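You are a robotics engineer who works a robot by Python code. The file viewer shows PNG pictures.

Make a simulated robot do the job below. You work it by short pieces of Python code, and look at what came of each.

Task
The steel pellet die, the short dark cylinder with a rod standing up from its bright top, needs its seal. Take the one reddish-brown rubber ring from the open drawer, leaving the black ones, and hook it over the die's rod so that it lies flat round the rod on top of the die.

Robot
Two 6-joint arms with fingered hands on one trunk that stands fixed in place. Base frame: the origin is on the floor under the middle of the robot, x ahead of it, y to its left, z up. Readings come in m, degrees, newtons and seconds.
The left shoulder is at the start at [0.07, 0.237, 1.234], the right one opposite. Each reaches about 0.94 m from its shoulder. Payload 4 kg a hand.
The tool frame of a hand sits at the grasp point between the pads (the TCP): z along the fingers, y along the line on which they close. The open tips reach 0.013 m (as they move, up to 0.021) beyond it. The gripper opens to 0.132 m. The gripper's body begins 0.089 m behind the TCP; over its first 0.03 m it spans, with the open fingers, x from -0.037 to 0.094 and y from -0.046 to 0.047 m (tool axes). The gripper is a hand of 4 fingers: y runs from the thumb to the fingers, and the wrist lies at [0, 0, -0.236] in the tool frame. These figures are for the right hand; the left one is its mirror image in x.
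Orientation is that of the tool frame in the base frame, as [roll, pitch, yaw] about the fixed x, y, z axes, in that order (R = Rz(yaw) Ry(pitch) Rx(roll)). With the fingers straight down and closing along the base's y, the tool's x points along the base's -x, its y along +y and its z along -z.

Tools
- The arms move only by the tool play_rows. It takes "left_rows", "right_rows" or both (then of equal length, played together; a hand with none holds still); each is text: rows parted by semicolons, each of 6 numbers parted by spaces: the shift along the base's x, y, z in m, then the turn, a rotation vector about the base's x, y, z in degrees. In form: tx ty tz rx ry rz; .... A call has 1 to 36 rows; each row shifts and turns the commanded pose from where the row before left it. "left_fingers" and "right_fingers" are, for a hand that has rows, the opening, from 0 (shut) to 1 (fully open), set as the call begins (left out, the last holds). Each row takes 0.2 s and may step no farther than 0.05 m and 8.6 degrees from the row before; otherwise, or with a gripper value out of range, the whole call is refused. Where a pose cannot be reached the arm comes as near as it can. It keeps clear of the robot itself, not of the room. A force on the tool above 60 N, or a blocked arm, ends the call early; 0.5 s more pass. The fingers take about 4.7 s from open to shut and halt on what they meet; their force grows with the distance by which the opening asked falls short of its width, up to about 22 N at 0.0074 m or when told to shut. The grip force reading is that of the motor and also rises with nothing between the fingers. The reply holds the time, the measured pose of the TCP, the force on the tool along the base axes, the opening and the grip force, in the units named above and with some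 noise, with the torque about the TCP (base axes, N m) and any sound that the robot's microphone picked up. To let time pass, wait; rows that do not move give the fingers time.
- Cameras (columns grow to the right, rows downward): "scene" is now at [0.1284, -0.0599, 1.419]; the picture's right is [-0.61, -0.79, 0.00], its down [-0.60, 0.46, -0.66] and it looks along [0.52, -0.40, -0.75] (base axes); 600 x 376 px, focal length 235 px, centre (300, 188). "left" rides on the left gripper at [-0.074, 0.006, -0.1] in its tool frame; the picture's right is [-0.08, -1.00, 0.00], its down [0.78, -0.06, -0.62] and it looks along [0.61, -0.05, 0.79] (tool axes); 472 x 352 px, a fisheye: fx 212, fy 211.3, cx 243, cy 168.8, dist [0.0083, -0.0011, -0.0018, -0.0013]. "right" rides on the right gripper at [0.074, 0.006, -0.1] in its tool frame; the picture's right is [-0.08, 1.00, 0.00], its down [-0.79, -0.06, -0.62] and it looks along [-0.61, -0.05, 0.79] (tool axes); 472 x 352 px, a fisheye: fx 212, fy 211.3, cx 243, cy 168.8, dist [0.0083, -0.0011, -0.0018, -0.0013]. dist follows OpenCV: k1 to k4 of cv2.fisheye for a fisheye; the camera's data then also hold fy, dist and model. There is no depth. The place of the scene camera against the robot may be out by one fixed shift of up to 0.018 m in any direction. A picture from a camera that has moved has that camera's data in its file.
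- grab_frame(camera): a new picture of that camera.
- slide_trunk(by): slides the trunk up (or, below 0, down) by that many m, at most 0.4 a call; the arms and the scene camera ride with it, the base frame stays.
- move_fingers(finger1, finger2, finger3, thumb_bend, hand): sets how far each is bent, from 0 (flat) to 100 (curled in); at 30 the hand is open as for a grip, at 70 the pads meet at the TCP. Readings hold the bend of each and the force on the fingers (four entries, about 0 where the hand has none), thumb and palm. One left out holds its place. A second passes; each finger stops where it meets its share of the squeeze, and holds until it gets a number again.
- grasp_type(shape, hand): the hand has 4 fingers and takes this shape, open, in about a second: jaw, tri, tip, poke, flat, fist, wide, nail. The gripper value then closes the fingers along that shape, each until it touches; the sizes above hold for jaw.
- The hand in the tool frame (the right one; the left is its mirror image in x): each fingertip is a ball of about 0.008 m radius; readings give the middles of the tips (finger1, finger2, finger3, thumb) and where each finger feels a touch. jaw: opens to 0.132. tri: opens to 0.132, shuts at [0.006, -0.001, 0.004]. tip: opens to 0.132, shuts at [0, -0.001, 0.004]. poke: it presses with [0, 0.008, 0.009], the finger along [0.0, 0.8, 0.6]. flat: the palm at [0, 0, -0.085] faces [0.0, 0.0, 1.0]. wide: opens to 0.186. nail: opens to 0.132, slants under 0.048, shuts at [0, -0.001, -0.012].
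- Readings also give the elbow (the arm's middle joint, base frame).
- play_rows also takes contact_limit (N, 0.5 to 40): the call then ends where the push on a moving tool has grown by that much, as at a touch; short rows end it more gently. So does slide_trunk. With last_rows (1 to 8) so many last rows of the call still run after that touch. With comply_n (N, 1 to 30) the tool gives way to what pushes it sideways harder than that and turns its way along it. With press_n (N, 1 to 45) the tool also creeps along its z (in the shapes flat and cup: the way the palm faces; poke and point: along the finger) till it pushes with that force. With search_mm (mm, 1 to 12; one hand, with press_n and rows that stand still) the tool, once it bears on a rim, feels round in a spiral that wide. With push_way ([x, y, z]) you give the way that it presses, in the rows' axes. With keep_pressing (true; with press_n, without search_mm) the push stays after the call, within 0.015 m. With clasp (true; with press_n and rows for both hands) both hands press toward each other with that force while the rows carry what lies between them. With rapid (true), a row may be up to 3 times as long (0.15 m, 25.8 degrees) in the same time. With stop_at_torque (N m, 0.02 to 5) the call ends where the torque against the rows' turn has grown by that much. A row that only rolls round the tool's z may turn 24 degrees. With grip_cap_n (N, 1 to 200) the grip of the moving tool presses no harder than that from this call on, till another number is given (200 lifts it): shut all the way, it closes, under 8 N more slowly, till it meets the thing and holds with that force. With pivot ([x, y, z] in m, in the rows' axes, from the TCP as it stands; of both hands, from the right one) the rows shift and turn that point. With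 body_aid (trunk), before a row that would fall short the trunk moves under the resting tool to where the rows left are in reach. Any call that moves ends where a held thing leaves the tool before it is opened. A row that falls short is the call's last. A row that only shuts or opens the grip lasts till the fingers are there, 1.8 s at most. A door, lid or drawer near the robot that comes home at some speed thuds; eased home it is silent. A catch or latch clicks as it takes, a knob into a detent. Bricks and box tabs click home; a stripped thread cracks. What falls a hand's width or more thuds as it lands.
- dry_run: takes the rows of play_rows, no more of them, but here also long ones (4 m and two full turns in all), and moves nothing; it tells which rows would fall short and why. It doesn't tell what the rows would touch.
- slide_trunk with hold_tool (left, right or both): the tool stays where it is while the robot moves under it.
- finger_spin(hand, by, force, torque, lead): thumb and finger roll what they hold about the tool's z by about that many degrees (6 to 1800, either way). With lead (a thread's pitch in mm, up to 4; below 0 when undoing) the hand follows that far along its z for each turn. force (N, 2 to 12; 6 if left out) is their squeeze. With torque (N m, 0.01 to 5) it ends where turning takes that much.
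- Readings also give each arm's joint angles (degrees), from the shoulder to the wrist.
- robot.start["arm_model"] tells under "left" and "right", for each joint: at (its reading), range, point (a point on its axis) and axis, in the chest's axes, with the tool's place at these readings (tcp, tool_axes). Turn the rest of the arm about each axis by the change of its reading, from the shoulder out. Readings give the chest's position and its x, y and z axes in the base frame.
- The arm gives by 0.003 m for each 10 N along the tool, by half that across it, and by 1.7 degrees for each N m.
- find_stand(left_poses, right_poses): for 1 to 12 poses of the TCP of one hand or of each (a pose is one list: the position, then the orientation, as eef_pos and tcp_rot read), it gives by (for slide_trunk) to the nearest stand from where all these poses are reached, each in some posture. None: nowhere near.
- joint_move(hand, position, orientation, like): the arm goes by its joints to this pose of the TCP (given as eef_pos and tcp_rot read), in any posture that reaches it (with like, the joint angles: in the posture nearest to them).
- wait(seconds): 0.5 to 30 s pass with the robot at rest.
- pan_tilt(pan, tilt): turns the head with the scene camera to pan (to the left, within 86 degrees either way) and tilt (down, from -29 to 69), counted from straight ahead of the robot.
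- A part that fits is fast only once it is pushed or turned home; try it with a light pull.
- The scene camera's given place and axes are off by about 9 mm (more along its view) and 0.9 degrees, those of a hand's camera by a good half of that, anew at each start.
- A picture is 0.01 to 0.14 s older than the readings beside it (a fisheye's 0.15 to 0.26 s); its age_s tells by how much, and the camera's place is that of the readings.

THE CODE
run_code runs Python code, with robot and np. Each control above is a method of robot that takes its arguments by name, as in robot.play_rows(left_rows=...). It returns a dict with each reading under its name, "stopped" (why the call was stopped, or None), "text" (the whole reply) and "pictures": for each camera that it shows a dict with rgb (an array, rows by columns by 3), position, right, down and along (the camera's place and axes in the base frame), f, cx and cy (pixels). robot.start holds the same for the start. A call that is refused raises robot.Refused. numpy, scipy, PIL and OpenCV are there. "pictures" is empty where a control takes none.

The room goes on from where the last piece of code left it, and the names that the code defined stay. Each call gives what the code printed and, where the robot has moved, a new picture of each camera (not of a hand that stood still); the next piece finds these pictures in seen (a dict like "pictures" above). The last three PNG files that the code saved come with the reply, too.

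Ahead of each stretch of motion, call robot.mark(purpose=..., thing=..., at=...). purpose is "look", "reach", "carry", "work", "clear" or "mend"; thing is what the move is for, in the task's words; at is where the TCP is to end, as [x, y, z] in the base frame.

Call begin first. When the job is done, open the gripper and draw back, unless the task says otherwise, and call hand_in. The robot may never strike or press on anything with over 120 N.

Request:
begin()

```text
The code runs in /workdir/runs/start0.
clock: 0.0
left_eef_pos: [0.4359, 0.3696, 1.1291]
left_tcp_rot: [180.0, -0.1, 180.0]
left_ft_force: [0.3, -0.3, 1.0]
left_wrist_torque: [0.01, -0.02, -0.04]
left_opening: 0.1318
left_grip_force: 0.0
left_shape: jaw
left_bend: [30.0, 30.0, 30.0, 30.0]
left_finger forces: [0.0, 0.0, 0.0, 0.1, 0.1, 0.0]
left_fingertips: [[-0.0231, 0.0734, 0.005], [-0.0001, 0.0737, 0.0049], [0.0236, 0.0734, 0.0051], [0.0001, -0.076, 0.0035]]
left_joint angles: [-7.2, 142.9, 0.0, 118.9, -43.5, 60.5, -70.4]
left_elbow: [0.1372, 0.4509, 1.513]
right_eef_pos: [0.3581, -0.3877, 1.1025]
right_tcp_rot: [-180.0, 0.0, 179.9]
right_ft_force: [0.0, -0.1, -0.5]
right_wrist_torque: [-0.01, 0.02, -0.01]
right_opening: 0.1319
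right_grip_force: 0.2
right_shape: jaw
right_bend: [30.0, 30.0, 30.0, 30.0]
right_finger forces: [0.0, 0.1, 0.1, 0.0, 0.0, 0.0]
right_fingertips: [[0.0227, 0.0747, 0.0046], [0.0004, 0.0744, 0.0058], [-0.0228, 0.0745, 0.0057], [-0.0004, -0.0753, 0.0046]]
right_joint angles: [15.9, 98.3, 0.0, 132.0, -73.2, 96.3, 131.8]
right_elbow: [0.0861, -0.5918, 1.2924]
trunk travel left (down, up): [-0.716, 0.224]
chest position: [-0.0003, -0.0022, 1.2335]
chest axes: [[1.0, -0.0001, -0.0002], [0.0001, 1.0, 0.0], [0.0002, 0.0, 1.0]]
head pan, tilt: [-37.5, 48.8]
at 0 s; pictures: scene, right, left
```

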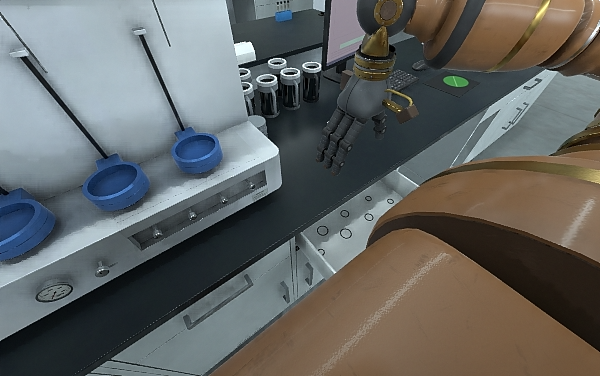

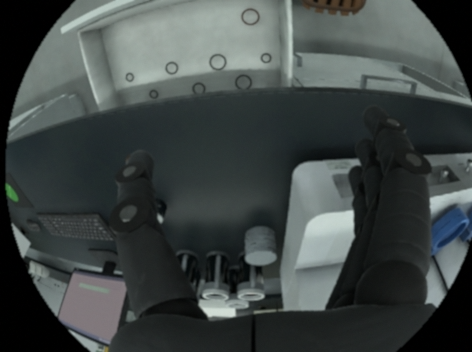

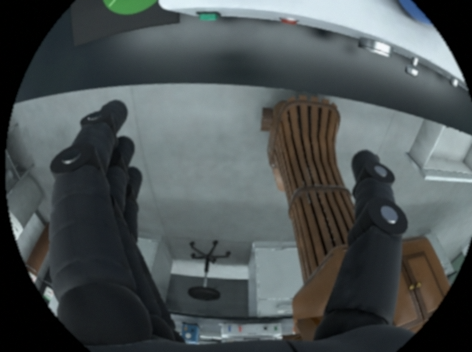

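```python
from PIL import Image
import cv2
s=robot.start
print(s.keys())
for k,p in s['pictures'].items():
    print(k,{a:b for a,b in p.items() if a!='rgb'})
print(s['arm_model'])
def up(p,name,box=None,k=3):
    im=Image.fromarray(p['rgb'] if isinstance(p,dict) else p)
    if box: im=im.crop(box)
    im=im.resize((int(im.width*k),int(im.height*k)),Image.BICUBIC); im.save(name)
up(s['pictures']['scene'],'a.png',k=2.5)
up(s['pictures']['right'],'b.png',k=3)
```

```text
dict_keys(['stopped', 'text', 'clock', 'left_eef_pos', 'left_tcp_rot', 'left_ft_force', 'left_wrist_torque', 'left_opening', 'left_grip_force', 'left_shape', 'left_bend', 'left_finger forces', 'left_fingertips', 'left_joint angles', 'left_elbow', 'right_eef_pos', 'right_tcp_rot', 'right_ft_force', 'right_wrist_torque', 'right_opening', 'right_grip_force', 'right_shape', 'right_bend', 'right_finger forces', 'right_fingertips', 'right_joint angles', 'right_elbow', 'trunk travel left (down, up)', 'chest position', 'chest axes', 'head pan, tilt', 'pictures', 'arm_model'])
scene {'position': array([ 0.1284, -0.0599,  1.419 ]), 'right': array([-6.090e-01, -7.932e-01,  1.000e-04]), 'down': array([-0.5966,  0.4579, -0.659 ]), 'along': array([ 0.5227, -0.4014, -0.7521]), 'f': 234.7, 'cx': 300.0, 'cy': 188.0, 'age_s': 0.02}
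right {'position': array([ 0.2847, -0.3834,  1.2022]), 'right': array([ 0.0779,  0.997 , -0.001 ]), 'down': array([ 0.7853, -0.0608,  0.6162]), 'along': array([ 0.6143, -0.0488, -0.7876]), 'f': 212.0, 'cx': 243.0, 'cy': 168.8, 'fy': 211.3, 'dist': array([ 0.0083, -0.0011, -0.0018, -0.0013]), 'model': 'fisheye', 'age_s': 0.226}
left {'position': array([0.5092, 0.3741, 1.2281]), 'right': array([ 7.69e-02, -9.97e-01,  1.00e-04]), 'down': array([-0.7848, -0.0604,  0.6169]), 'along': array([-0.615 , -0.0475, -0.7871]), 'f': 212.0, 'cx': 243.0, 'cy': 168.8, 'fy': 211.3, 'dist': array([ 0.0083, -0.0011, -0.0018, -0.0013]), 'model': 'fisheye', 'age_s': 0.226}
{'left': {'at': [-7.25, 142.89, 0.0, 118.88, -43.45, 60.5, -70.44], 'range': [[-66.0, 170.0], [-23.0, 147.0], [0.0, 0.0], [2.0, 144.0], [-164.0, 164.0], [-115.0, 115.0], [-172.0, 172.0]], 'point': [[0.0697, 0.1638, 0.0003], [0.0697, 0.2367, 0.0003], [0.0805, 0.3016, 0.0853], [0.1367, 0.453, 0.2799], [0.2441, 0.4377, 0.2458], [0.4346, 0.37, 0.1314], [0.4346, 0.37, 0.0764]], 'axis': [[0.0, -1.0, 0.0], [0.992, 0.0, -0.1259], [0.0, 0.0, 0.0], [-0.0759, 0.7974, -0.5986], [-0.8202, 0.2914, 0.4923], [0.3348, 0.9423, 0.0], [-0.0002, 0.0001, 1.0]], 'slides': [False, False, False, False, False, False, False], 'tcp': [0.4347, 0.37, -0.1049], 'tool_axes': [[-1.0, 0.0, -0.0002], [0.0, 1.0, -0.0001], [0.0002, -0.0001, -1.0]]}, 'right': {'at': [15.89, 98.31, 0.0, 132.0, -73.23, 96.33, 131.78], 'range': [[-66.0, 170.0], [-23.0, 147.0], [0.0, 0.0], [2.0, 144.0], [-164.0, 164.0], [-115.0, 115.0], [-172.0, 172.0]], 'point': [[0.0697, -0.1638, 0.0003], [0.0697, -0.2367, 0.0003], [0.0654, -0.3431, 0.0152], [0.0856, -0.5913, 0.0587], [0.1858, -0.542, 0.0797], [0.358, -0.3882, 0.1054], [0.358, -0.3882, 0.0504]], 'axis': [[0.0, -1.0, 0.0], [-0.9617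, 0.0, -0.2741], [0.0, 0.0, 0.0], [-0.2712, 0.1446, 0.9516], [0.7412, 0.6621, 0.1106], [-0.6662, 0.7458, -0.0001], [0.0003, 0.0002, -1.0]], 'slides': [False, False, False, False, False, False, False], 'tcp': [0.358, -0.3881, -0.1309], 'tool_axes': [[-1.0, 0.0002, -0.0003], [0.0002, 1.0, 0.0002], [0.0003, 0.0002, -1.0]]}}
at 0 s; pictures: a.png, b.png
```

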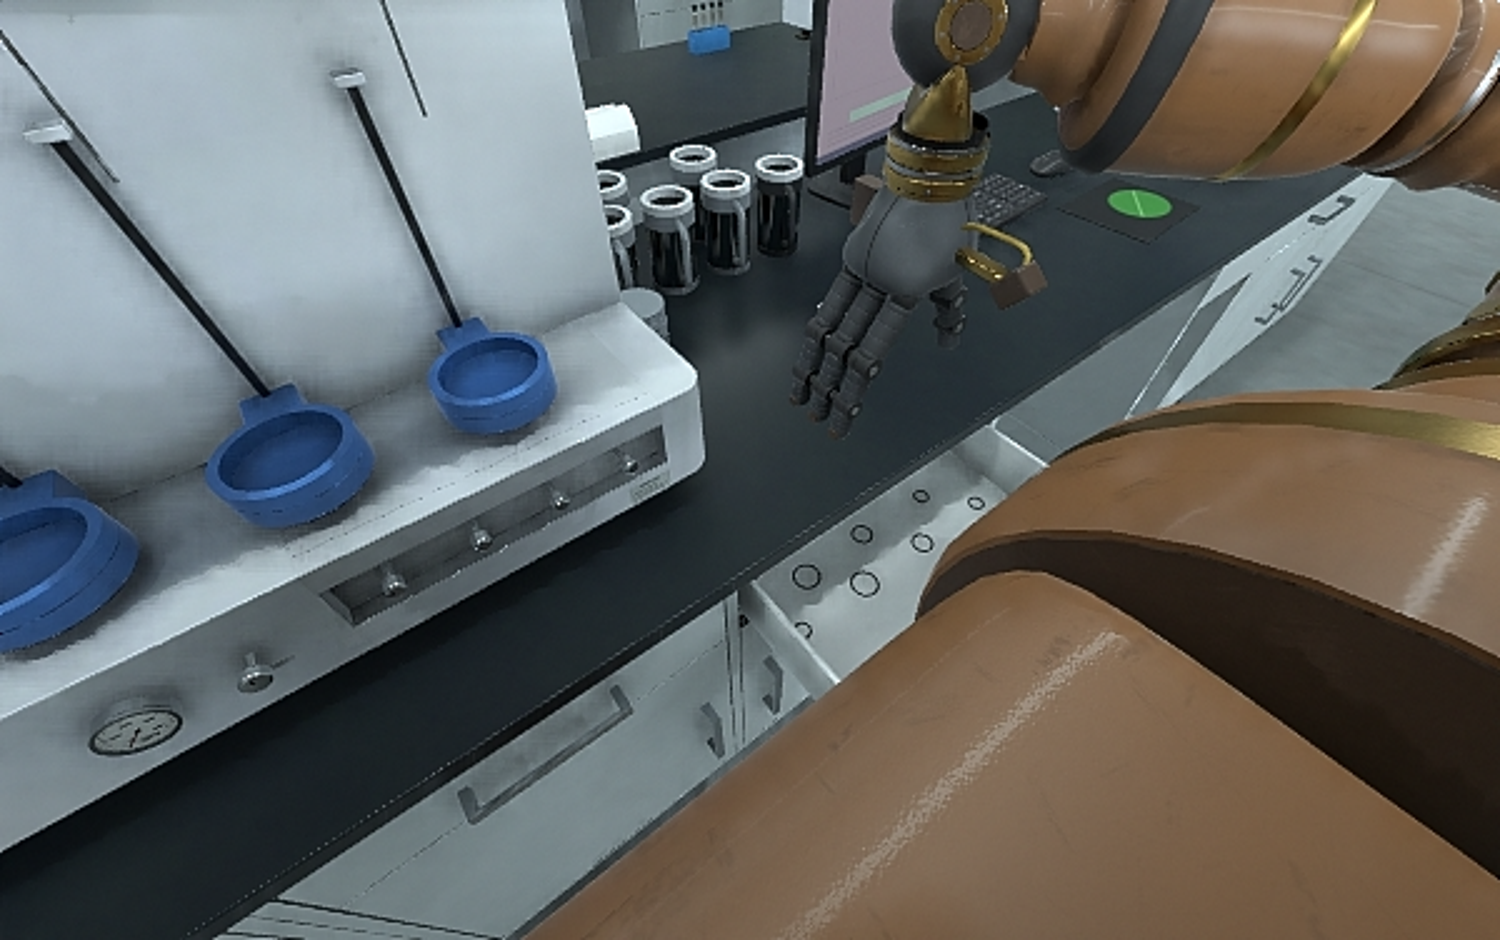

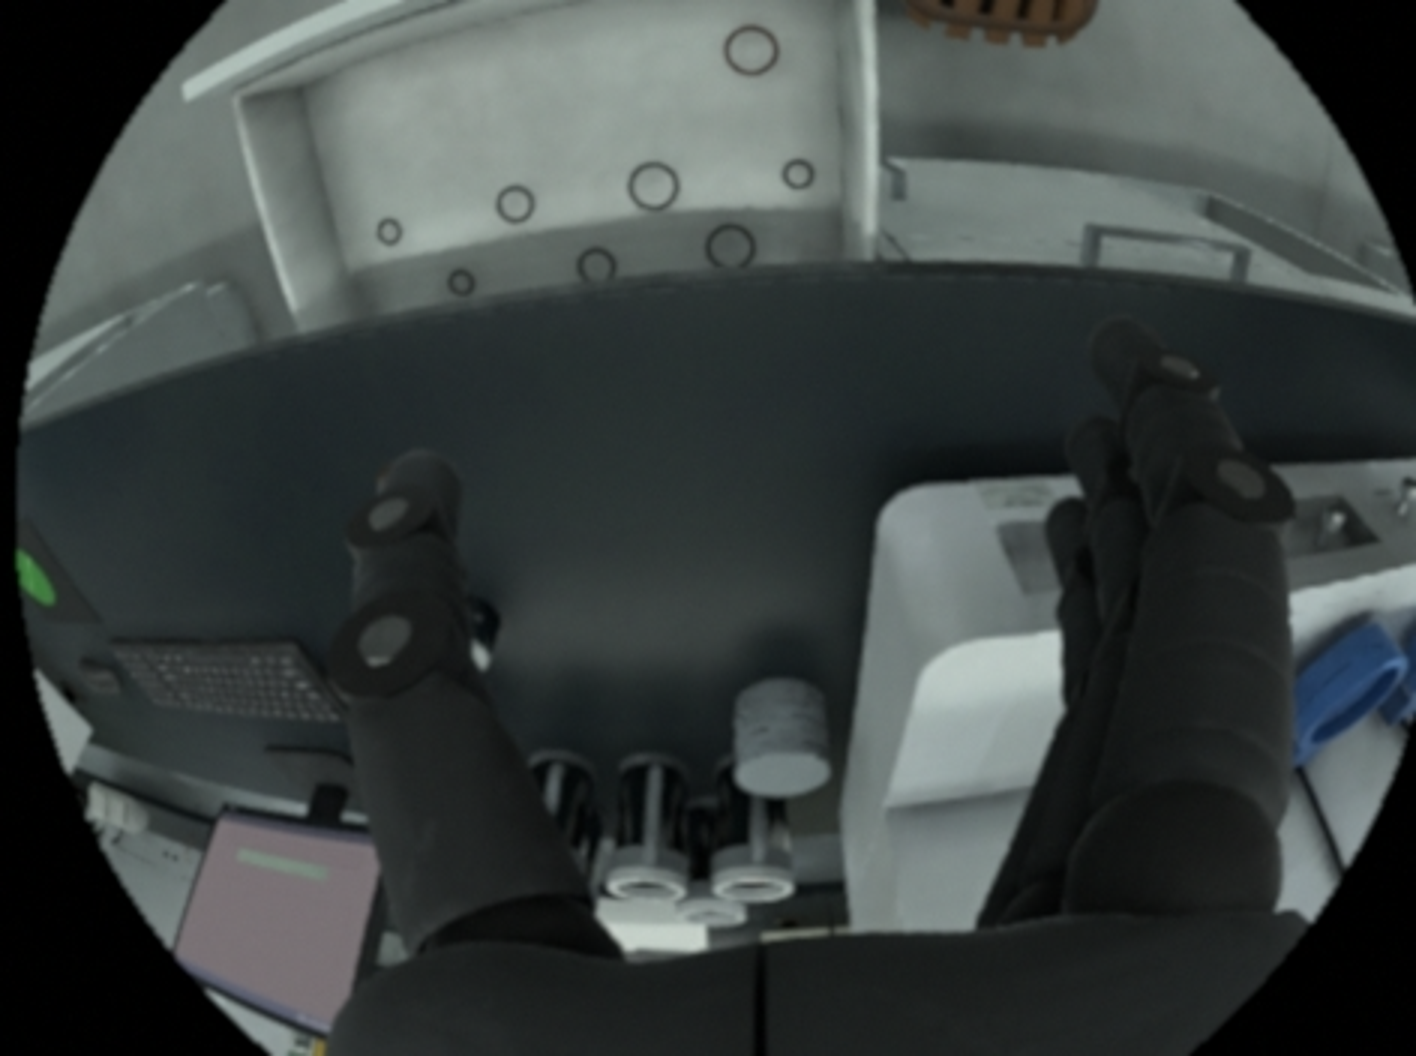

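```python
from scipy.spatial.transform import Rotation as Rot
np.set_printoptions(precision=4,suppress=True)
def ray(p,u,v):
    if p.get('model')=='fisheye':
        x=(u-p['cx'])/p['f']; y=(v-p['cy'])/p['fy']; td=np.hypot(x,y); t=td; k=p['dist']
        for _ in range(20): t=td/(1+k[0]*t**2+k[1]*t**4+k[2]*t**6+k[3]*t**8)
        d=np.array([np.sin(t)*x/max(td,1e-9),np.sin(t)*y/max(td,1e-9),np.cos(t)])
    else:
        d=np.array([(u-p['cx'])/p['f'],(v-p['cy'])/p['f'],1])
    w=d[0]*p['right']+d[1]*p['down']+d[2]*p['along']
    return np.array(p['position']),w/np.linalg.norm(w)
def proj(p,X):
    d=np.array(X)-p['position']; x,y,z=d@p['right'],d@p['down'],d@p['along']
    if p.get('model')=='fisheye':
        r=np.hypot(x,y); t=np.arctan2(r,z); k=p['dist']; td=t*(1+k[0]*t**2+k[1]*t**4+k[2]*t**6+k[3]*t**8)
        return np.array([p['cx']+p['f']*td*x/r,p['cy']+p['fy']*td*y/r]).T
    return np.array([p['cx']+p['f']*x/z,p['cy']+p['f']*y/z]).T
def tri(rs):
    A=np.zeros((3,3));b=np.zeros(3)
    for o,d in rs:
        M=np.eye(3)-np.outer(d,d);A+=M;b+=M@o
    X=np.linalg.solve(A,b)
    return X,[np.linalg.norm(np.cross(X-o,d)) for o,d in rs]
def onz(p,u,v,z):
    o,d=ray(p,u,v); return o+d*(z-o[2])/d[2]
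S0=s['pictures']['scene'];R0=s['pictures']['right']
sp=[(806,576),(864,583),(861,533),(922,542),(921,496),(976,503),(803,630)]
rp=[(730,247),(653,186),(596,266),(515,203),(460,282),(389,231),(798,173)]
for a,b in zip(sp,rp):
    print(tri([ray(S0,a[0]/2.5-.5,a[1]/2.5-.5),ray(R0,b[0]/3-.5,b[1]/3-.5)]))
up(R0,'a.png',(200,0,300,100),10)
up(R0,'b.png',(130,170,200,240),12)
up(S0,'c.png',(300,90,370,160),12)
```

```text
(array([ 0.4238, -0.3925,  0.6876]), [np.float64(0.006746907347551185), np.float64(0.00674690734755134)])
(array([ 0.3644, -0.4477,  0.6937]), [np.float64(0.0057865432564581975), np.float64(0.005786543256458213)])
(array([ 0.4256, -0.502 ,  0.6981]), [np.float64(0.006660692722019187), np.float64(0.006660692722019207)])
(array([ 0.3584, -0.5563,  0.7072]), [np.float64(0.0048369156854773995), np.float64(0.004836915685477373)])
(array([ 0.416 , -0.6182,  0.7099]), [np.float64(0.005091686678878565), np.float64(0.005091686678878508)])
(array([ 0.3551, -0.6679,  0.7177]), [np.float64(0.0030276623636589757), np.float64(0.0030276623636589406)])
(array([ 0.364 , -0.3346,  0.6885]), [np.float64(0.006098639711806792), np.float64(0.006098639711806725)])
at 0 s; pictures: a.png, b.png, c.png
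```

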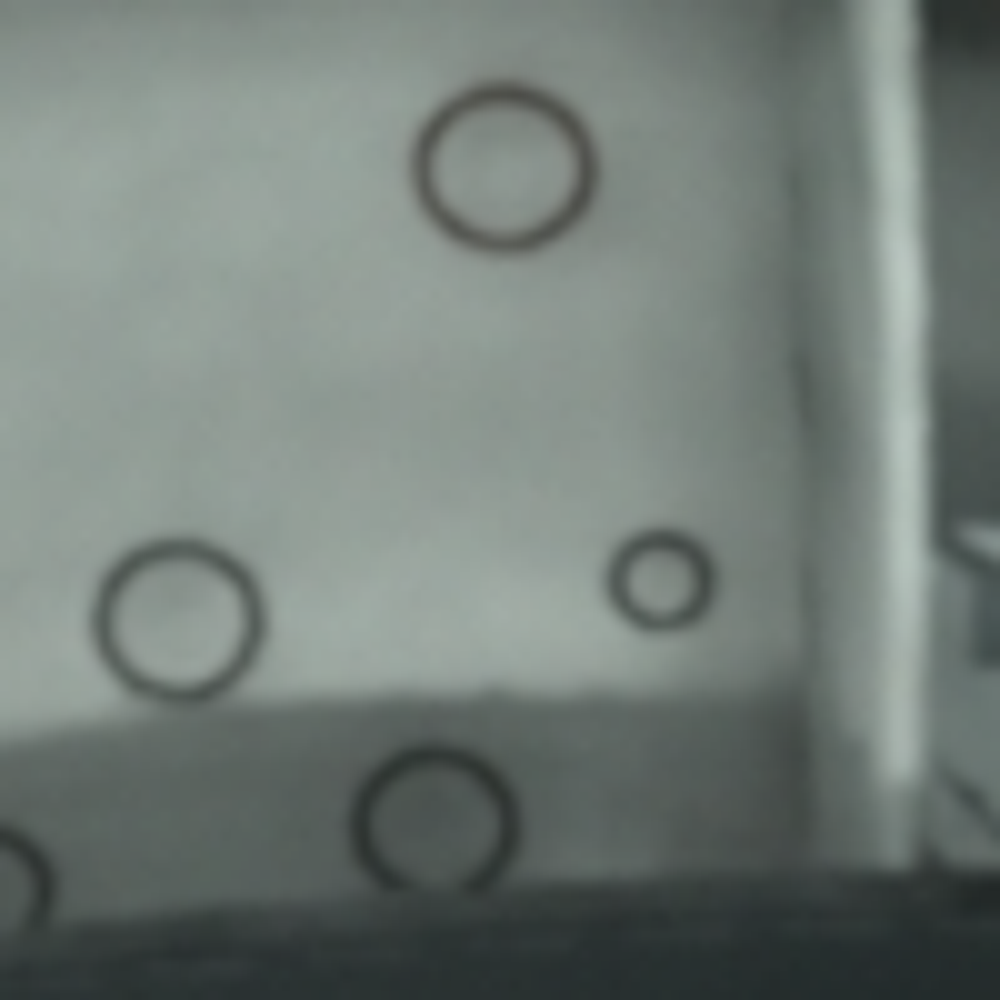

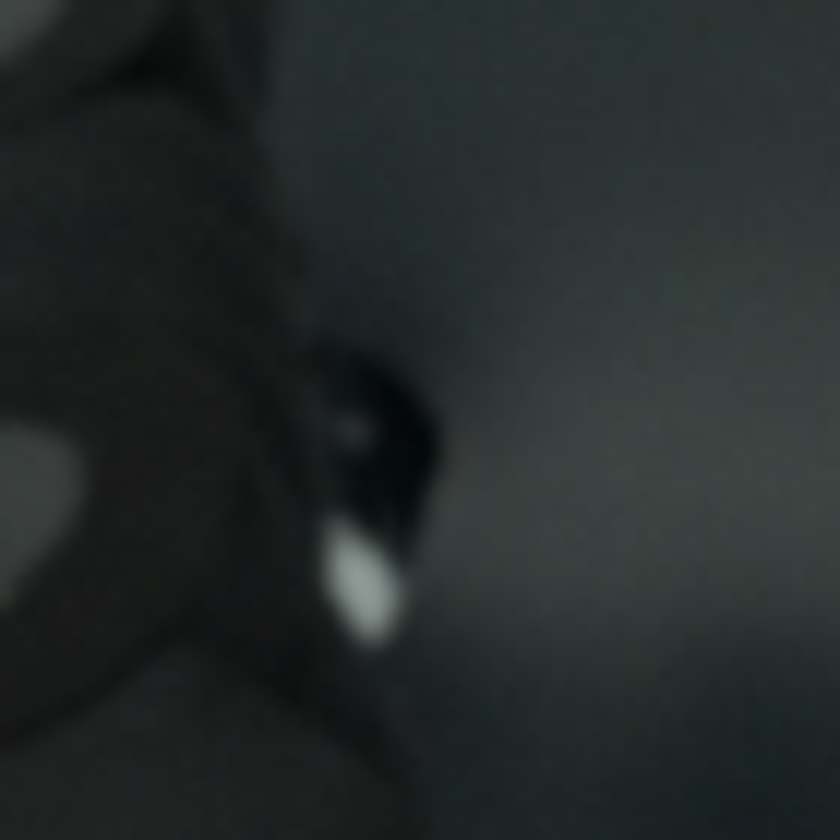

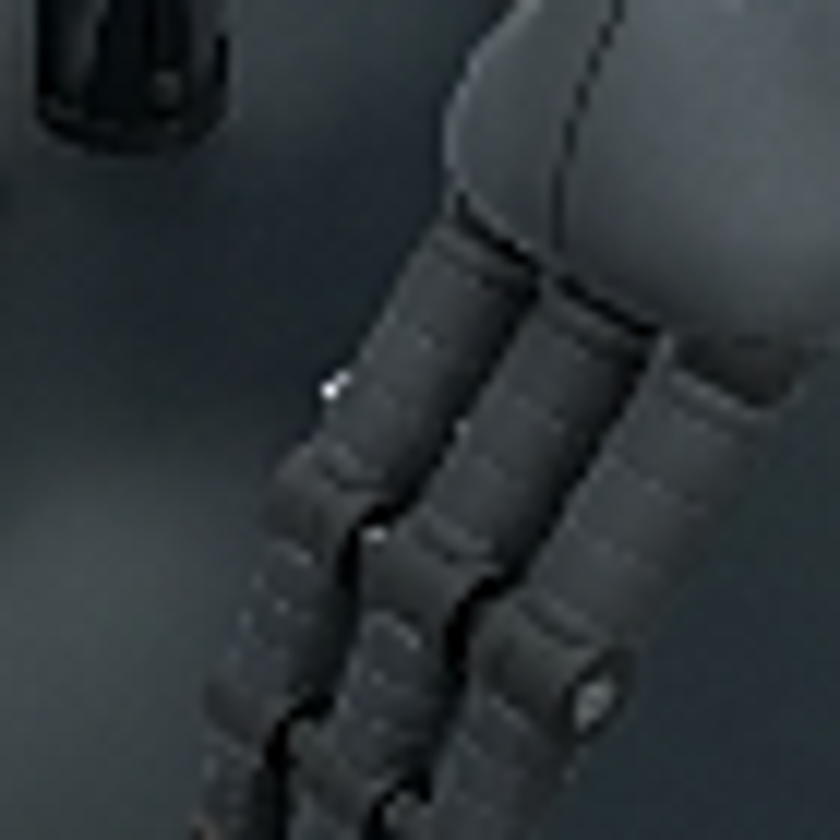

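```python
for z in (0.69,0.70,0.71):
    print(z,onz(R0,250.0,16.3,z), np.linalg.norm(onz(R0,241.7,16.3,z)-onz(R0,258.3,16.3,z)))
# drawer floor edges
for q in [(840,100),(842,200),(300,90),(350,270),(450,40),(600,3)]:
    print('floor',q,onz(R0,q[0]/3,q[1]/3,0.70))
# tri of some bench pts
def T(a,b): return tri([ray(S0,a[0]/2.5-.5,a[1]/2.5-.5),ray(R0,b[0]/3-.5,b[1]/3-.5)])
print('green',T((1139,203),(35,575)))
print('mouse',T((1046,163),(100,675)))
print('jar',T((667,196),(753,884)),T((725,180),(646,884)))
print('stack',T((638,302),(782,772)))
print('die',T((830,336),(478,655)))
print('knob',T((630,463),(1335,520)))
for z in (0.8,0.83,0.86):
  print(z,[onz(R0,u/3,v/3,z) for u,v in [(300,335),(600,282),(870,262),(1300,290)]])
  print(z,[onz(S0,u/2.5,v/2.5,z) for u,v in [(220,935),(740,590),(1000,415),(1220,270)]])
for z in (0.76,0.78,0.80):
  print('wall',z,[onz(R0,u/3,v/3,z) for u,v in [(868,10),(870,230),(240,100),(295,320),(190,95),(400,5)]])
  print('wall',z,[onz(S0,u/2.5,v/2.5,z) for u,v in [(755,590),(835,680),(995,428),(1045,463)]])
```

```text
0.69 [ 0.2575 -0.3663  0.69  ] 0.036707842786883674
0.7 [ 0.2581 -0.3666  0.7   ] 0.035991172681712216
0.71 [ 0.2586 -0.3669  0.71  ] 0.035274502576540745
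floor (840, 100) [ 0.3005 -0.3027  0.7   ]
floor (842, 200) [ 0.3809 -0.3034  0.7   ]
floor (300, 90) [ 0.2087 -0.7361  0.7   ]
floor (350, 270) [ 0.3827 -0.7304  0.7   ]
floor (450, 40) [ 0.2113 -0.5902  0.7   ]
floor (600, 3) [ 0.2087 -0.4712  0.7   ]
green (array([ 0.7087, -1.7495,  0.745 ]), [np.float64(0.005589841695390214), np.float64(0.005589841695390549)])
mouse (array([ 0.9348, -1.6656,  0.7927]), [np.float64(0.010719560951304235), np.float64(0.01071956095130453)])
jar (array([ 0.7593, -0.412 ,  1.0756]), [np.float64(0.02796626888787183), np.float64(0.02796626888787187)]) (array([ 0.7484, -0.4898,  1.0786]), [np.float64(0.02812731659206697), np.float64(0.02812731659206698)])
stack (array([ 0.8155, -0.3809,  0.9315]), [np.float64(0.01045930843365724), np.float64(0.01045930843365727)])
die (array([ 0.647 , -0.6098,  0.8943]), [np.float64(0.01091640588680827), np.float64(0.010916405886808209)])
knob (array([ 0.4124, -0.1677,  1.0835]), [np.float64(0.009525807636987819), np.float64(0.009525807636987765)])
0.8 [array([ 0.4034, -0.7277,  0.8   ]), array([ 0.4046, -0.4782,  0.8   ]), array([ 0.4039, -0.3013,  0.8   ]), array([0.4025, 0.0932, 0.8   ])]
0.8 [array([0.4198, 0.2694, 0.8   ]), array([ 0.4153, -0.2653,  0.8   ]), array([ 0.4146, -0.7614,  0.8   ]), array([ 0.408 , -1.4599,  0.8   ])]
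0.83 [array([ 0.3945, -0.702 ,  0.83  ]), array([ 0.3957, -0.4711,  0.83  ]), array([ 0.395 , -0.3074,  0.83  ]), array([0.3937, 0.0576, 0.83  ])]
0.83 [array([0.4057, 0.2534, 0.83  ]), array([ 0.4014, -0.2553,  0.83  ]), array([ 0.4007, -0.7274,  0.83  ]), array([ 0.3945, -1.3921,  0.83  ])]
0.86 [array([ 0.3857, -0.6763,  0.86  ]), array([ 0.3867, -0.464 ,  0.86  ]), array([ 0.3862, -0.3135,  0.86  ]), array([0.3849, 0.0221, 0.86  ])]
0.86 [array([0.3916, 0.2375, 0.86  ]), array([ 0.3875, -0.2454,  0.86  ]), array([ 0.3868, -0.6934,  0.86  ]), array([ 0.3809, -1.3242,  0.86  ])]
wall 0.76 [array([ 0.2353, -0.2913,  0.76  ]), array([ 0.3917, -0.2933,  0.76  ]), array([ 0.2036, -0.7548,  0.76  ]), array([ 0.4008, -0.7615,  0.76  ]), array([ 0.1766, -0.8096,  0.76  ]), array([ 0.1824, -0.5987,  0.76  ])]
wall 0.76 [array([ 0.4223, -0.2936,  0.76  ]), array([ 0.2758, -0.295 ,  0.76  ]), array([ 0.4193, -0.7755,  0.76  ]), array([ 0.3264, -0.7733,  0.76  ])]
wall 0.78 [array([ 0.2375, -0.2954,  0.78  ]), array([ 0.3869, -0.2974,  0.78  ]), array([ 0.2072, -0.738 ,  0.78  ]), array([ 0.3955, -0.7444,  0.78  ]), array([ 0.1815, -0.7903,  0.78  ]), array([ 0.187, -0.589,  0.78 ])]
wall 0.78 [array([ 0.4134, -0.2865,  0.78  ]), array([ 0.2713, -0.2878,  0.78  ]), array([ 0.4104, -0.7537,  0.78  ]), array([ 0.3204, -0.7517,  0.78  ])]
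wall 0.8 [array([ 0.2398, -0.2996,  0.8   ]), array([ 0.382 , -0.3014,  0.8   ]), array([ 0.2109, -0.7212,  0.8   ]), array([ 0.3903, -0.7273,  0.8   ]), array([ 0.1864, -0.771 ,  0.8   ]), array([ 0.1916, -0.5792,  0.8   ])]
wall 0.8 [array([ 0.4044, -0.2794,  0.8   ]), array([ 0.2668, -0.2807,  0.8   ]), array([ 0.4016, -0.732 ,  0.8   ]), array([ 0.3144, -0.73  ,  0.8   ])]
at 0 s; pictures: none, as the robot has not moved
```

```python
def rows(a): return '; '.join(' '.join('%.5f'%x for x in r) for r in a)
p0=np.array(s['right_eef_pos'])
for yaw in (0,90,135,180,205,-30,-155):
    a=[list(np.array([0.27,-0.38,0.9])-p0)+[0,0,yaw],[-0.012,0.013,-0.2,0,0,0]]
    try: print(yaw,robot.dry_run(right_rows=rows(a))['text'])
    except Exception as e: print(yaw,e)
for z in (0.82,0.85,0.88): print(z,onz(R0,160,205,z),onz(R0,158,218,z+0.04),onz(S0,331,134,z+0.04))
print(robot.find_stand(right_poses=[[0.258,-0.367,0.70,180,0,20],[0.63,-0.6,0.90,180,0,20]])['text'])
```

```text
0 right hand would fall short: row 1, 2 (row 1: the arm can't take that pose from this posture; short by 0.216 m and 0.0 degrees; another posture of the arm reaches the last pose; with body_aid the robot looks for a place from which the rows are in reach)
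right fingertips at the last pose, as now bent (base frame): [[0.235, -0.293, 0.695], [0.258, -0.293, 0.695], [0.281, -0.293, 0.695], [0.258, -0.442, 0.696]]
90 right hand would fall short: row 1, 2 (row 1: the arm can't take that pose from this posture; short by 0.215 m and 87.0 degrees; another posture of the arm reaches the last pose; with body_aid the robot looks for a place from which the rows are in reach)
right fingertips at the last pose, as now bent (base frame): [[0.184, -0.39, 0.695], [0.184, -0.367, 0.695], [0.184, -0.344, 0.695], [0.333, -0.367, 0.696]]
135 right hand would fall short: row 1, 2 (row 1: the arm can't take that pose from this posture; short by 0.213 m and 130.0 degrees; another posture of the arm reaches the last pose; with body_aid the robot looks for a place from which the rows are in reach)
right fingertips at the last pose, as now bent (base frame): [[0.222, -0.436, 0.695], [0.206, -0.42, 0.695], [0.19, -0.403, 0.695], [0.311, -0.314, 0.696]]
180 right hand would fall short: row 1, 2 (row 1: the arm can't take that pose from this posture; short by 0.215 m and 174.0 degrees; another posture of the arm reaches the last pose; with body_aid the robot looks for a place from which the rows are in reach)
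right fingertips at the last pose, as now bent (base frame): [[0.281, -0.441, 0.695], [0.258, -0.441, 0.695], [0.235, -0.441, 0.695], [0.258, -0.292, 0.696]]
205 right hand would fall short: row 1, 2 (row 1: the arm can't take that pose from this posture; short by 0.216 m and 199.0 degrees; another posture of the arm reaches the last pose; with body_aid the robot looks for a place from which the rows are in reach)
right fingertips at the last pose, as now bent (base frame): [[0.31, -0.425, 0.695], [0.289, -0.435, 0.695], [0.269, -0.444, 0.695], [0.227, -0.299, 0.696]]
-30 right hand would fall short: row 1, 2 (row 1: the arm can't take that pose from this posture; short by 0.216 m and 29.0 degrees; another posture of the arm reaches the last pose; with body_aid the robot looks for a place from which the rows are in reach)
right fingertips at the last pose, as now bent (base frame): [[0.275, -0.292, 0.695], [0.295, -0.303, 0.695], [0.315, -0.315, 0.695], [0.221, -0.432, 0.696]]
-155 right hand would fall short: row 1, 2 (row 1: the arm can't take that pose from this posture; short by 0.214 m and 150.0 degrees; another posture of the arm reaches the last pose; with body_aid the robot looks for a place from which the rows are in reach)
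right fingertips at the last pose, as now bent (base frame): [[0.31, -0.425, 0.695], [0.289, -0.435, 0.695], [0.269, -0.444, 0.695], [0.227, -0.299, 0.696]]
0.82 [ 0.6953 -0.6525  0.82  ] [ 0.7052 -0.6507  0.86  ] [ 0.6679 -0.6292  0.86  ]
0.85 [ 0.6631 -0.6314  0.85  ] [ 0.6683 -0.6273  0.89  ] [ 0.639  -0.5986  0.89  ]
0.88 [ 0.6308 -0.6103  0.88  ] [ 0.6315 -0.6038  0.92  ] [ 0.61   -0.5681  0.92  ]
by: None
at 0 s; pictures: scene
```

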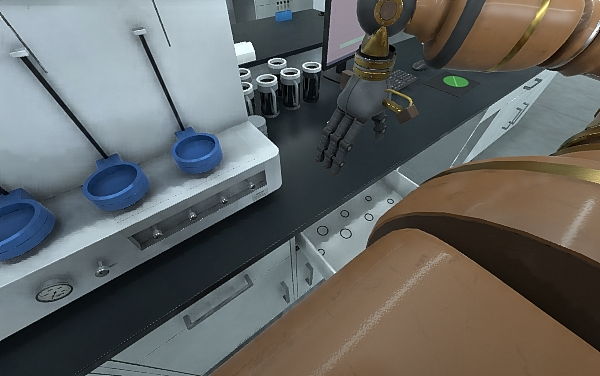

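```python
from scipy.optimize import least_squares
AM=s['arm_model']
def fk(q,h='right'):
    m=AM[h]; R=np.eye(3); t=np.zeros(3); pts=[]
    for i in range(7):
        ax=np.array(m['axis'][i]); p=np.array(m['point'][i]); pts.append(R@p+t)
        if np.linalg.norm(ax)<0.5: continue
        Ri=Rot.from_rotvec(ax/np.linalg.norm(ax)*np.radians(q[i]-m['at'][i])).as_matrix()
        t=t+R@(p-Ri@p); R=R@Ri
    return R@np.array(m['tcp'])+t, R@np.array(m['tool_axes']).T, pts
idx=[0,1,3,4,5,6]
def ik(P,Rm,q0,cz=1.2335,h='right'):
    rg=np.array(AM[h]['range'])[idx]
    def f(x):
        q=np.zeros(7);q[idx]=x;p,R,_=fk(q,h)
        return np.r_[p+[0,0,cz]-P,0.2*Rot.from_matrix(R@Rm.T).as_rotvec()]
    r=least_squares(f,np.clip(np.array(q0)[idx],rg[:,0]+.01,rg[:,1]-.01),bounds=(rg[:,0],rg[:,1]),x_scale=50)
    q=np.zeros(7);q[idx]=r.x
    return q,np.linalg.norm(r.fun)
Rd=np.diag([-1.,1,-1])
def Rz(a): return Rot.from_euler('z',a,degrees=True).as_matrix()
def allik(P,Rm,cz=1.2335,h='right',n=25):
    rg=np.array(AM[h]['range']);out=[];rs=np.random.RandomState(0)
    for _ in range(n):
        q,e=ik(P,Rm,rs.uniform(rg[:,0],rg[:,1]),cz,h)
        if e<1e-3 and not any(np.abs(q-o).max()<2 for o in out): out.append(q)
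    return out
q0=s['right_joint angles']
for cz in (1.45,1.2335,1.1,1.0,0.9):
  for P in ([0.258,-0.367,0.71],[0.258,-0.367,0.90],[0.64,-0.62,0.92]):
    print(cz,P,'near',ik(np.array(P),Rd,q0,cz))
    for q in allik(np.array(P),Rd,cz,n=12): print('    ',q.round(0),'elbow',fk(q)[2][3]+[0,0,cz])
```

```text
1.45 [0.258, -0.367, 0.71] near (array([ -22.9842,   18.4649,    0.    ,   86.2825, -160.9784,   63.5143,
         88.6851]), np.float64(1.1733214401479512e-09))
     [ -23.   18.    0.   86. -161.   64.   89.] elbow [-0.0341 -0.3502  1.1251]
     [-23.  18.   0.  86.  19. -64. -91.] elbow [-0.0341 -0.3502  1.1251]
1.45 [0.258, -0.367, 0.9] near (array([ -35.0421,   41.1935,    0.    ,  123.1128, -146.9674,   81.7151,
        111.3207]), np.float64(8.833326127269908e-13))
     [ -35.   41.    0.  123. -147.   82.  111.] elbow [-0.0594 -0.4727  1.2115]
     [-35.  41.   0. 123.  33. -82. -69.] elbow [-0.0594 -0.4728  1.2116]
1.45 [0.64, -0.62, 0.92] near (array([  55.8868,   30.75  ,    0.    ,   10.2267, -162.5491,   64.6108,
         57.9037]), np.float64(0.03081848180948874))
1.2335 [0.258, -0.367, 0.71] near (array([ -36.4459,   47.5146,    0.    ,  127.1954, -143.1491,   81.6908,
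        116.7789]), np.float64(1.0419936912313027e-08))
     [ -36.   48.    0.  127. -143.   82.  117.] elbow [-0.0488 -0.501   1.0205]
     [-36.  48.   0. 127.  37. -82. -63.] elbow [-0.0488 -0.5011  1.0206]
1.2335 [0.258, -0.367, 0.9] near (array([ -24.8826,   90.0365,    0.    ,  144.    , -107.4507,   82.8495,
        146.0388]), np.float64(0.036082096253453384))
1.2335 [0.64, -0.62, 0.92] near (array([-66.    , 141.6695,   0.    ,  52.5994, -17.5259,  52.8991,
        63.6986]), np.float64(0.024585306220291585))
     [  64.   35.    0.   31.   15.  -99. -120.] elbow [ 0.3475 -0.4424  1.1342]
1.1 [0.258, -0.367, 0.71] near (array([ -37.8442,   90.0344,    0.    ,  142.9776, -121.3672,   72.8402,
        149.0962]), np.float64(0.021380447938570402))
1.1 [0.258, -0.367, 0.9] near (array([  8.101 ,  90.0438,   0.    , 144.    , -78.1786, 103.4795,
       145.0879]), np.float64(0.047390773117113566))
1.1 [0.64, -0.62, 0.92] near (array([-65.2363, 144.6974,   0.    ,  32.4681, -14.3031,  78.5345,
        60.1633]), np.float64(1.0283358025768336e-08))
     [-65. 145.   0.  32. -14.  79.  60.] elbow [ 0.3484 -0.4438  1.1945]
     [  76.   35.    0.   32.    8. -111. -122.] elbow [ 0.3613 -0.4439  1.062 ]
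1.0 [0.258, -0.367, 0.71] near (array([-14.3791,  90.0396,   0.    , 144.    , -97.0179,  90.1189,
       144.5231]), np.float64(0.04446740070209498))
1.0 [0.258, -0.367, 0.9] near (array([ 33.5578,  90.0468,   0.    , 144.    , -60.703 , 114.3442,
       149.1657]), np.float64(0.026710940097473455))
1.0 [0.64, -0.62, 0.92] near (array([-66.    , 146.7472,   0.    ,  14.9155, -12.9558,  95.0114,
        57.8421]), np.float64(0.0017093090915573479))
0.9 [0.258, -0.367, 0.71] near (array([ 10.6644,  90.0466,   0.    , 144.    , -76.2553, 104.7743,
       145.3807]), np.float64(0.04639863466658886))
0.9 [0.258, -0.367, 0.9] near (array([ 40.9234, 112.8478,   0.    , 134.4764, -46.1585, 105.1899,
       131.9839]), np.float64(4.1838144859618744e-10))
     [ 41. 113.   0. 134. -46. 105. 132.] elbow [ 0.0022 -0.5669  1.0259]
     [  41.  113.    0.  134.  134. -105.  -48.] elbow [ 0.0022 -0.567   1.0258]
0.9 [0.64, -0.62, 0.92] near (array([-56.5322, 147.    ,   0.    ,  14.817 , -15.7761,  99.0691,
        57.6435]), np.float64(0.023330578627956268))
at 0 s; pictures: none, as the robot has not moved
```

```python
robot.mark(purpose="reach",thing="reddish-brown rubber ring",at=[0.258,-0.367,0.705])
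r=robot.grasp_type(shape="nail",hand="right")
def show(r):
    print('stopped',r['stopped'],'t',r['clock'])
    for k in r:
        if k.startswith('right_') or k.startswith('chest pos') or 'sound' in k: print('  ',k,r[k])
show(r)
```

```text
stopped None t 0.9
   right_eef_pos [0.3581, -0.3877, 1.1025]
   right_tcp_rot [-180.0, 0.0, 179.9]
   right_ft_force [0.1, 1.3, 0.1]
   right_wrist_torque [-0.01, -0.02, 0.04]
   right_opening 0.132
   right_grip_force 0.0
   right_shape nail
   right_bend [4.0, 30.0, 4.0, 25.0]
   right_finger forces [0.1, 0.0, 0.1, 0.0, 0.0, 0.0]
   right_fingertips [[0.0232, 0.0997, -0.0095], [0.0004, 0.0744, 0.0058], [-0.0225, 0.1005, -0.0097], [0.0002, -0.0767, 0.004]]
   right_joint angles [15.9, 98.3, 0.0, 132.0, -73.2, 96.3, 131.8]
   right_elbow [0.0861, -0.5918, 1.2924]
   chest position [-0.0003, -0.0022, 1.2335]
at 1 s; pictures: scene
```

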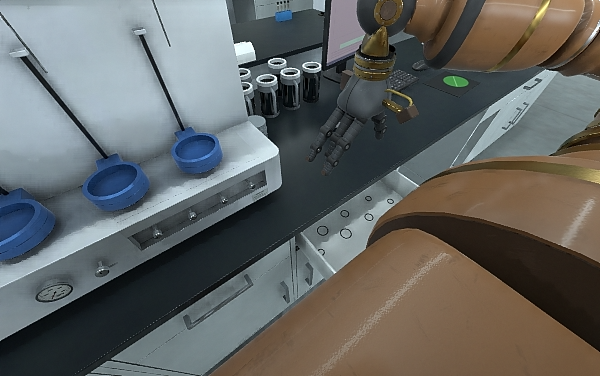

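```python
qr=[-36,48,0,127,-143,82,-78]
for P in ([0.258,-0.367,0.70],[0.258,-0.367,0.76],[0.258,-0.367,0.80],[0.28,-0.38,0.80],[0.29,-0.39,0.84],[0.30,-0.38,0.86],[0.32,-0.38,0.88],[0.34,-0.39,0.92],[0.38,-0.41,0.96],[0.45,-0.46,1.0],[0.55,-0.54,1.0],[0.64,-0.62,1.0],[0.64,-0.62,0.92]):
    q,e=ik(np.array(P),Rz(195)@Rd,qr); print(P,q.round(0),round(e,4))
qt,e=ik(np.array([0.30,-0.38,0.85]),Rz(190)@Rd,qr)
for a in np.linspace(0,1,11):
    q=np.array(q0)*(1-a)+qt*a; p,R,pts=fk(q); p=p+[0,0,1.2335]
    print(p,R[:,2],'tips',p+R@[0,0.1,0],'cam',p+R@[0.094,0,-0.09])
r=robot.grab_frame(camera='right'); up(r['pictures']['right'],'b.png',k=2)
```

```text
[0.258, -0.367, 0.7] [ -36.   45.    0.  126. -145.   82.  -80.] 0.0
[0.258, -0.367, 0.76] [ -41.   66.    0.  134. -134.   75.  -64.] 0.0
[0.258, -0.367, 0.8] [ -46.   90.    0.  139. -128.   63.  -46.] 0.0075
[0.28, -0.38, 0.8] [ -43.   90.    0.  135. -123.   63.  -51.] 0.0054
[0.29, -0.39, 0.84] [ -34.   90.    0.  136. -116.   71.  -53.] 0.0188
[0.3, -0.38, 0.86] [ -30.   90.    0.  138. -113.   74.  -53.] 0.0154
[0.32, -0.38, 0.88] [ -25.   90.    0.  137. -108.   76.  -56.] 0.0111
[0.34, -0.39, 0.92] [ -16.   90.    0.  135. -101.   82.  -59.] 0.0129
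[0.38, -0.41, 0.96] [ -7.  90.   0. 129. -94.  86. -66.] 0.0041
[0.45, -0.46, 1.0] [  17.   64.    0.  113. -107.  115.  -82.] 0.0047
[0.55, -0.54, 1.0] [  33.   52.    0.   89. -127.  115. -106.] 0.0263
[0.64, -0.62, 1.0] [  66.   37.    0.   40. -164.  109. -134.] 0.0067
[0.64, -0.62, 0.92] [  63.   35.    0.   33. -164.   99. -134.] 0.0021
[ 0.358  -0.3879  1.1026] [ 0.0005  0.0011 -1.    ] tips [ 0.3581 -0.2879  1.1027] cam [ 0.264  -0.3879  1.1926]
[ 0.3633 -0.3887  1.0755] [-0.0044 -0.0112 -0.9999] tips [ 0.3318 -0.2938  1.0745] cam [ 0.2744 -0.4173  1.1662]
[ 0.3661 -0.3892  1.0481] [-0.0087 -0.0222 -0.9997] tips [ 0.3061 -0.3092  1.0468] cam [ 0.2917 -0.4436  1.14  ]
[ 0.3666 -0.3892  1.0207] [-0.0125 -0.0316 -0.9994] tips [ 0.284  -0.3327  1.0199] cam [ 0.3146 -0.4639  1.1137]
[ 0.3646 -0.3888  0.9935] [-0.0159 -0.039  -0.9991] tips [ 0.2683 -0.362   0.994 ] cam [ 0.3409 -0.4758  1.0874]
[ 0.3603 -0.3879  0.9668] [-0.0189 -0.0444 -0.9988] tips [ 0.2605 -0.3939  0.9689] cam [ 0.3677 -0.4776  1.0607]
[ 0.3537 -0.3864  0.9407] [-0.0216 -0.0475 -0.9986] tips [ 0.2614 -0.4247  0.9445] cam [ 0.3917 -0.4688  1.0339]
[ 0.3448 -0.3843  0.9154] [-0.0242 -0.0482 -0.9985] tips [ 0.2703 -0.4509  0.9205] cam [ 0.4097 -0.45    1.0072]
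[ 0.3337 -0.3816  0.8912] [-0.0268 -0.0463 -0.9986] tips [ 0.2855 -0.4691  0.8966] cam [ 0.4185 -0.4228  0.981 ]
[ 0.3206 -0.3782  0.8682] [-0.0296 -0.0418 -0.9987] tips [ 0.3042 -0.4768  0.8728] cam [ 0.416 -0.39   0.956]
[ 0.3054 -0.3742  0.8466] [-0.0328 -0.0347 -0.9989] tips [ 0.3229 -0.4727  0.8495] cam [ 0.4009 -0.3549  0.9329]
at 1 s; pictures: b.png
```

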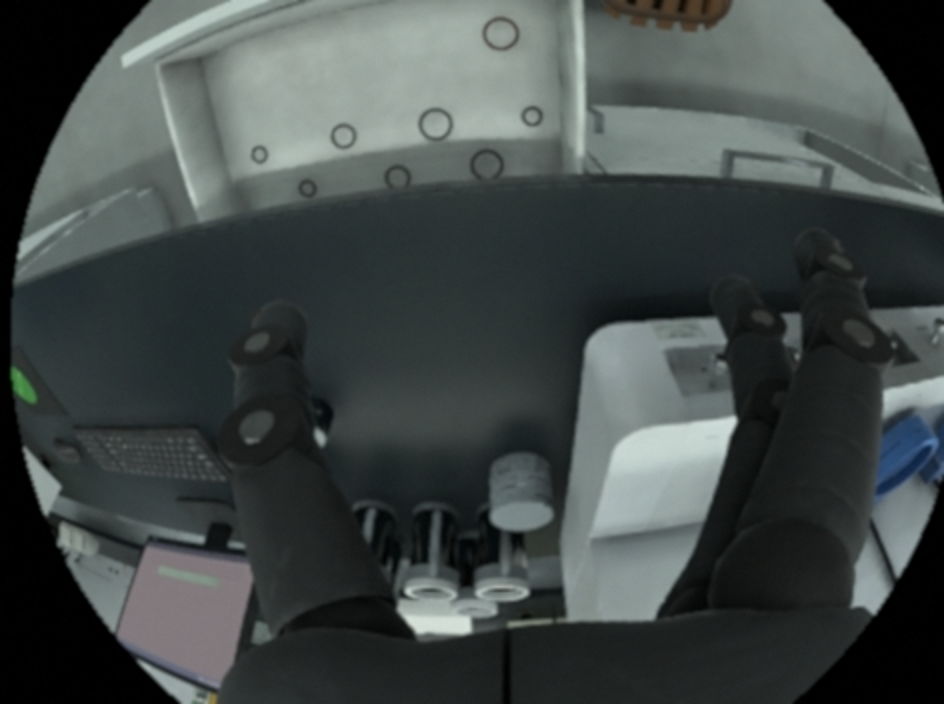

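```python
for cz in (1.33,1.36,1.39):
  print(cz)
  for P in ([0.258,-0.367,0.70],[0.258,-0.367,0.80],[0.27,-0.37,0.85],[0.29,-0.38,0.88],[0.33,-0.38,0.93],[0.38,-0.41,0.96],[0.45,-0.46,0.98],[0.55,-0.54,0.98],[0.64,-0.62,0.98],[0.64,-0.62,0.90],[0.66,-0.64,0.89]):
    q,e=ik(np.array(P),Rz(195)@Rd,qr,cz); print('  ',P,q.round(0),round(e,4))
```

```text
1.33
   [0.258, -0.367, 0.7] [ -31.   28.    0.  109. -155.   77.  -96.] 0.0
   [0.258, -0.367, 0.8] [ -36.   46.    0.  126. -144.   82.  -80.] 0.0
   [0.27, -0.37, 0.85] [ -37.   60.    0.  132. -135.   80.  -69.] 0.0
   [0.29, -0.38, 0.88] [ -36.   73.    0.  133. -127.   75.  -63.] 0.0
   [0.33, -0.38, 0.93] [ -24.   72.    0.  133. -119.   84.  -65.] 0.0
   [0.38, -0.41, 0.96] [ -11.   67.    0.  125. -115.   94.  -73.] 0.0
   [0.45, -0.46, 0.98] [   7.   55.    0.  109. -122.  108.  -88.] 0.0
   [0.55, -0.54, 0.98] [  30.   42.    0.   79. -141.  111. -113.] 0.0
   [0.64, -0.62, 0.98] [  62.   35.    0.   29. -164.   94. -135.] 0.0022
   [0.64, -0.62, 0.9] [  61.   33.    0.   17. -164.   81. -137.] 0.0085
   [0.66, -0.64, 0.89] [  62.   33.    0.   13. -164.   74. -138.] 0.0276
1.36
   [0.258, -0.367, 0.7] [ -29.   25.    0.  104. -157.   73.  -99.] 0.0
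   [0.258, -0.367, 0.8] [ -35.   39.    0.  122. -148.   81.  -85.] 0.0
   [0.27, -0.37, 0.85] [ -35.   50.    0.  128. -141.   83.  -77.] 0.0
   [0.29, -0.38, 0.88] [ -32.   58.    0.  129. -133.   82.  -72.] 0.0
   [0.33, -0.38, 0.93] [ -22.   61.    0.  130. -126.   90.  -71.] 0.0
   [0.38, -0.41, 0.96] [ -11.   60.    0.  123. -122.   96.  -77.] 0.0
   [0.45, -0.46, 0.98] [   5.   52.    0.  108. -126.  106.  -91.] 0.0
   [0.55, -0.54, 0.98] [  28.   41.    0.   77. -143.  108. -114.] 0.0
   [0.64, -0.62, 0.98] [  61.   34.    0.   24. -164.   89. -136.] 0.0035
   [0.64, -0.62, 0.9] [  61.   32.    0.   13. -164.   75. -137.] 0.0136
   [0.66, -0.64, 0.89] [  61.   33.    0.   11. -164.   70. -138.] 0.0334
1.39
   [0.258, -0.367, 0.7] [ -27.   22.    0.   98. -159.   70. -102.] 0.0
   [0.258, -0.367, 0.8] [ -33.   34.    0.  117. -152.   80.  -90.] 0.0
   [0.27, -0.37, 0.85] [ -33.   43.    0.  123. -145.   83.  -83.] 0.0
   [0.29, -0.38, 0.88] [ -31.   49.    0.  125. -139.   84.  -79.] 0.0
   [0.33, -0.38, 0.93] [ -22.   52.    0.  126. -133.   92.  -77.] 0.0
   [0.38, -0.41, 0.96] [ -12.   54.    0.  120. -127.   97.  -81.] 0.0
   [0.45, -0.46, 0.98] [   3.   49.    0.  105. -130.  104.  -93.] 0.0
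   [0.55, -0.54, 0.98] [  26.   39.    0.   75. -144.  104. -115.] 0.0
   [0.64, -0.62, 0.98] [  61.   33.    0.   20. -164.   84. -136.] 0.006
   [0.64, -0.62, 0.9] [  59.   32.    0.   10. -164.   70. -137.] 0.0202
   [0.66, -0.64, 0.89] [  59.   32.    0.   10. -164.   65. -138.] 0.0405
at 1 s; pictures: none, as the robot has not moved
```

```python
robot.mark(purpose="reach",thing="reddish-brown rubber ring",at=[0.258,-0.367,0.705])
r=robot.slide_trunk(by=0.10); show(r)
R1=robot.grab_frame(camera='right')['pictures']['right']; S1=robot.grab_frame(camera='scene')['pictures']['scene']
up(R1,'b.png',k=3)
```

```text
stopped None t 2.7
   right_eef_pos [0.3593, -0.3882, 1.2004]
   right_tcp_rot [-180.0, -0.1, 179.9]
   right_ft_force [0.2, 0.4, 0.0]
   right_wrist_torque [0.01, -0.02, -0.01]
   right_opening 0.1319
   right_grip_force 0.0
   right_shape nail
   right_bend [2.0, 30.0, 2.0, 30.0]
   right_finger forces [0.0, 0.0, 0.0, 0.1, 0.1, 0.0]
   right_fingertips [[0.0229, 0.1012, -0.0123], [0.0004, 0.0744, 0.0058], [-0.0233, 0.1016, -0.0126], [0.0002, -0.0767, 0.004]]
   right_joint angles [15.8, 98.2, 0.0, 132.0, -73.3, 96.4, 131.8]
   right_elbow [0.087, -0.59, 1.3915]
   chest position [0.0011, -0.0007, 1.3331]
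at 3 s; pictures: scene, right, left, b.png
```

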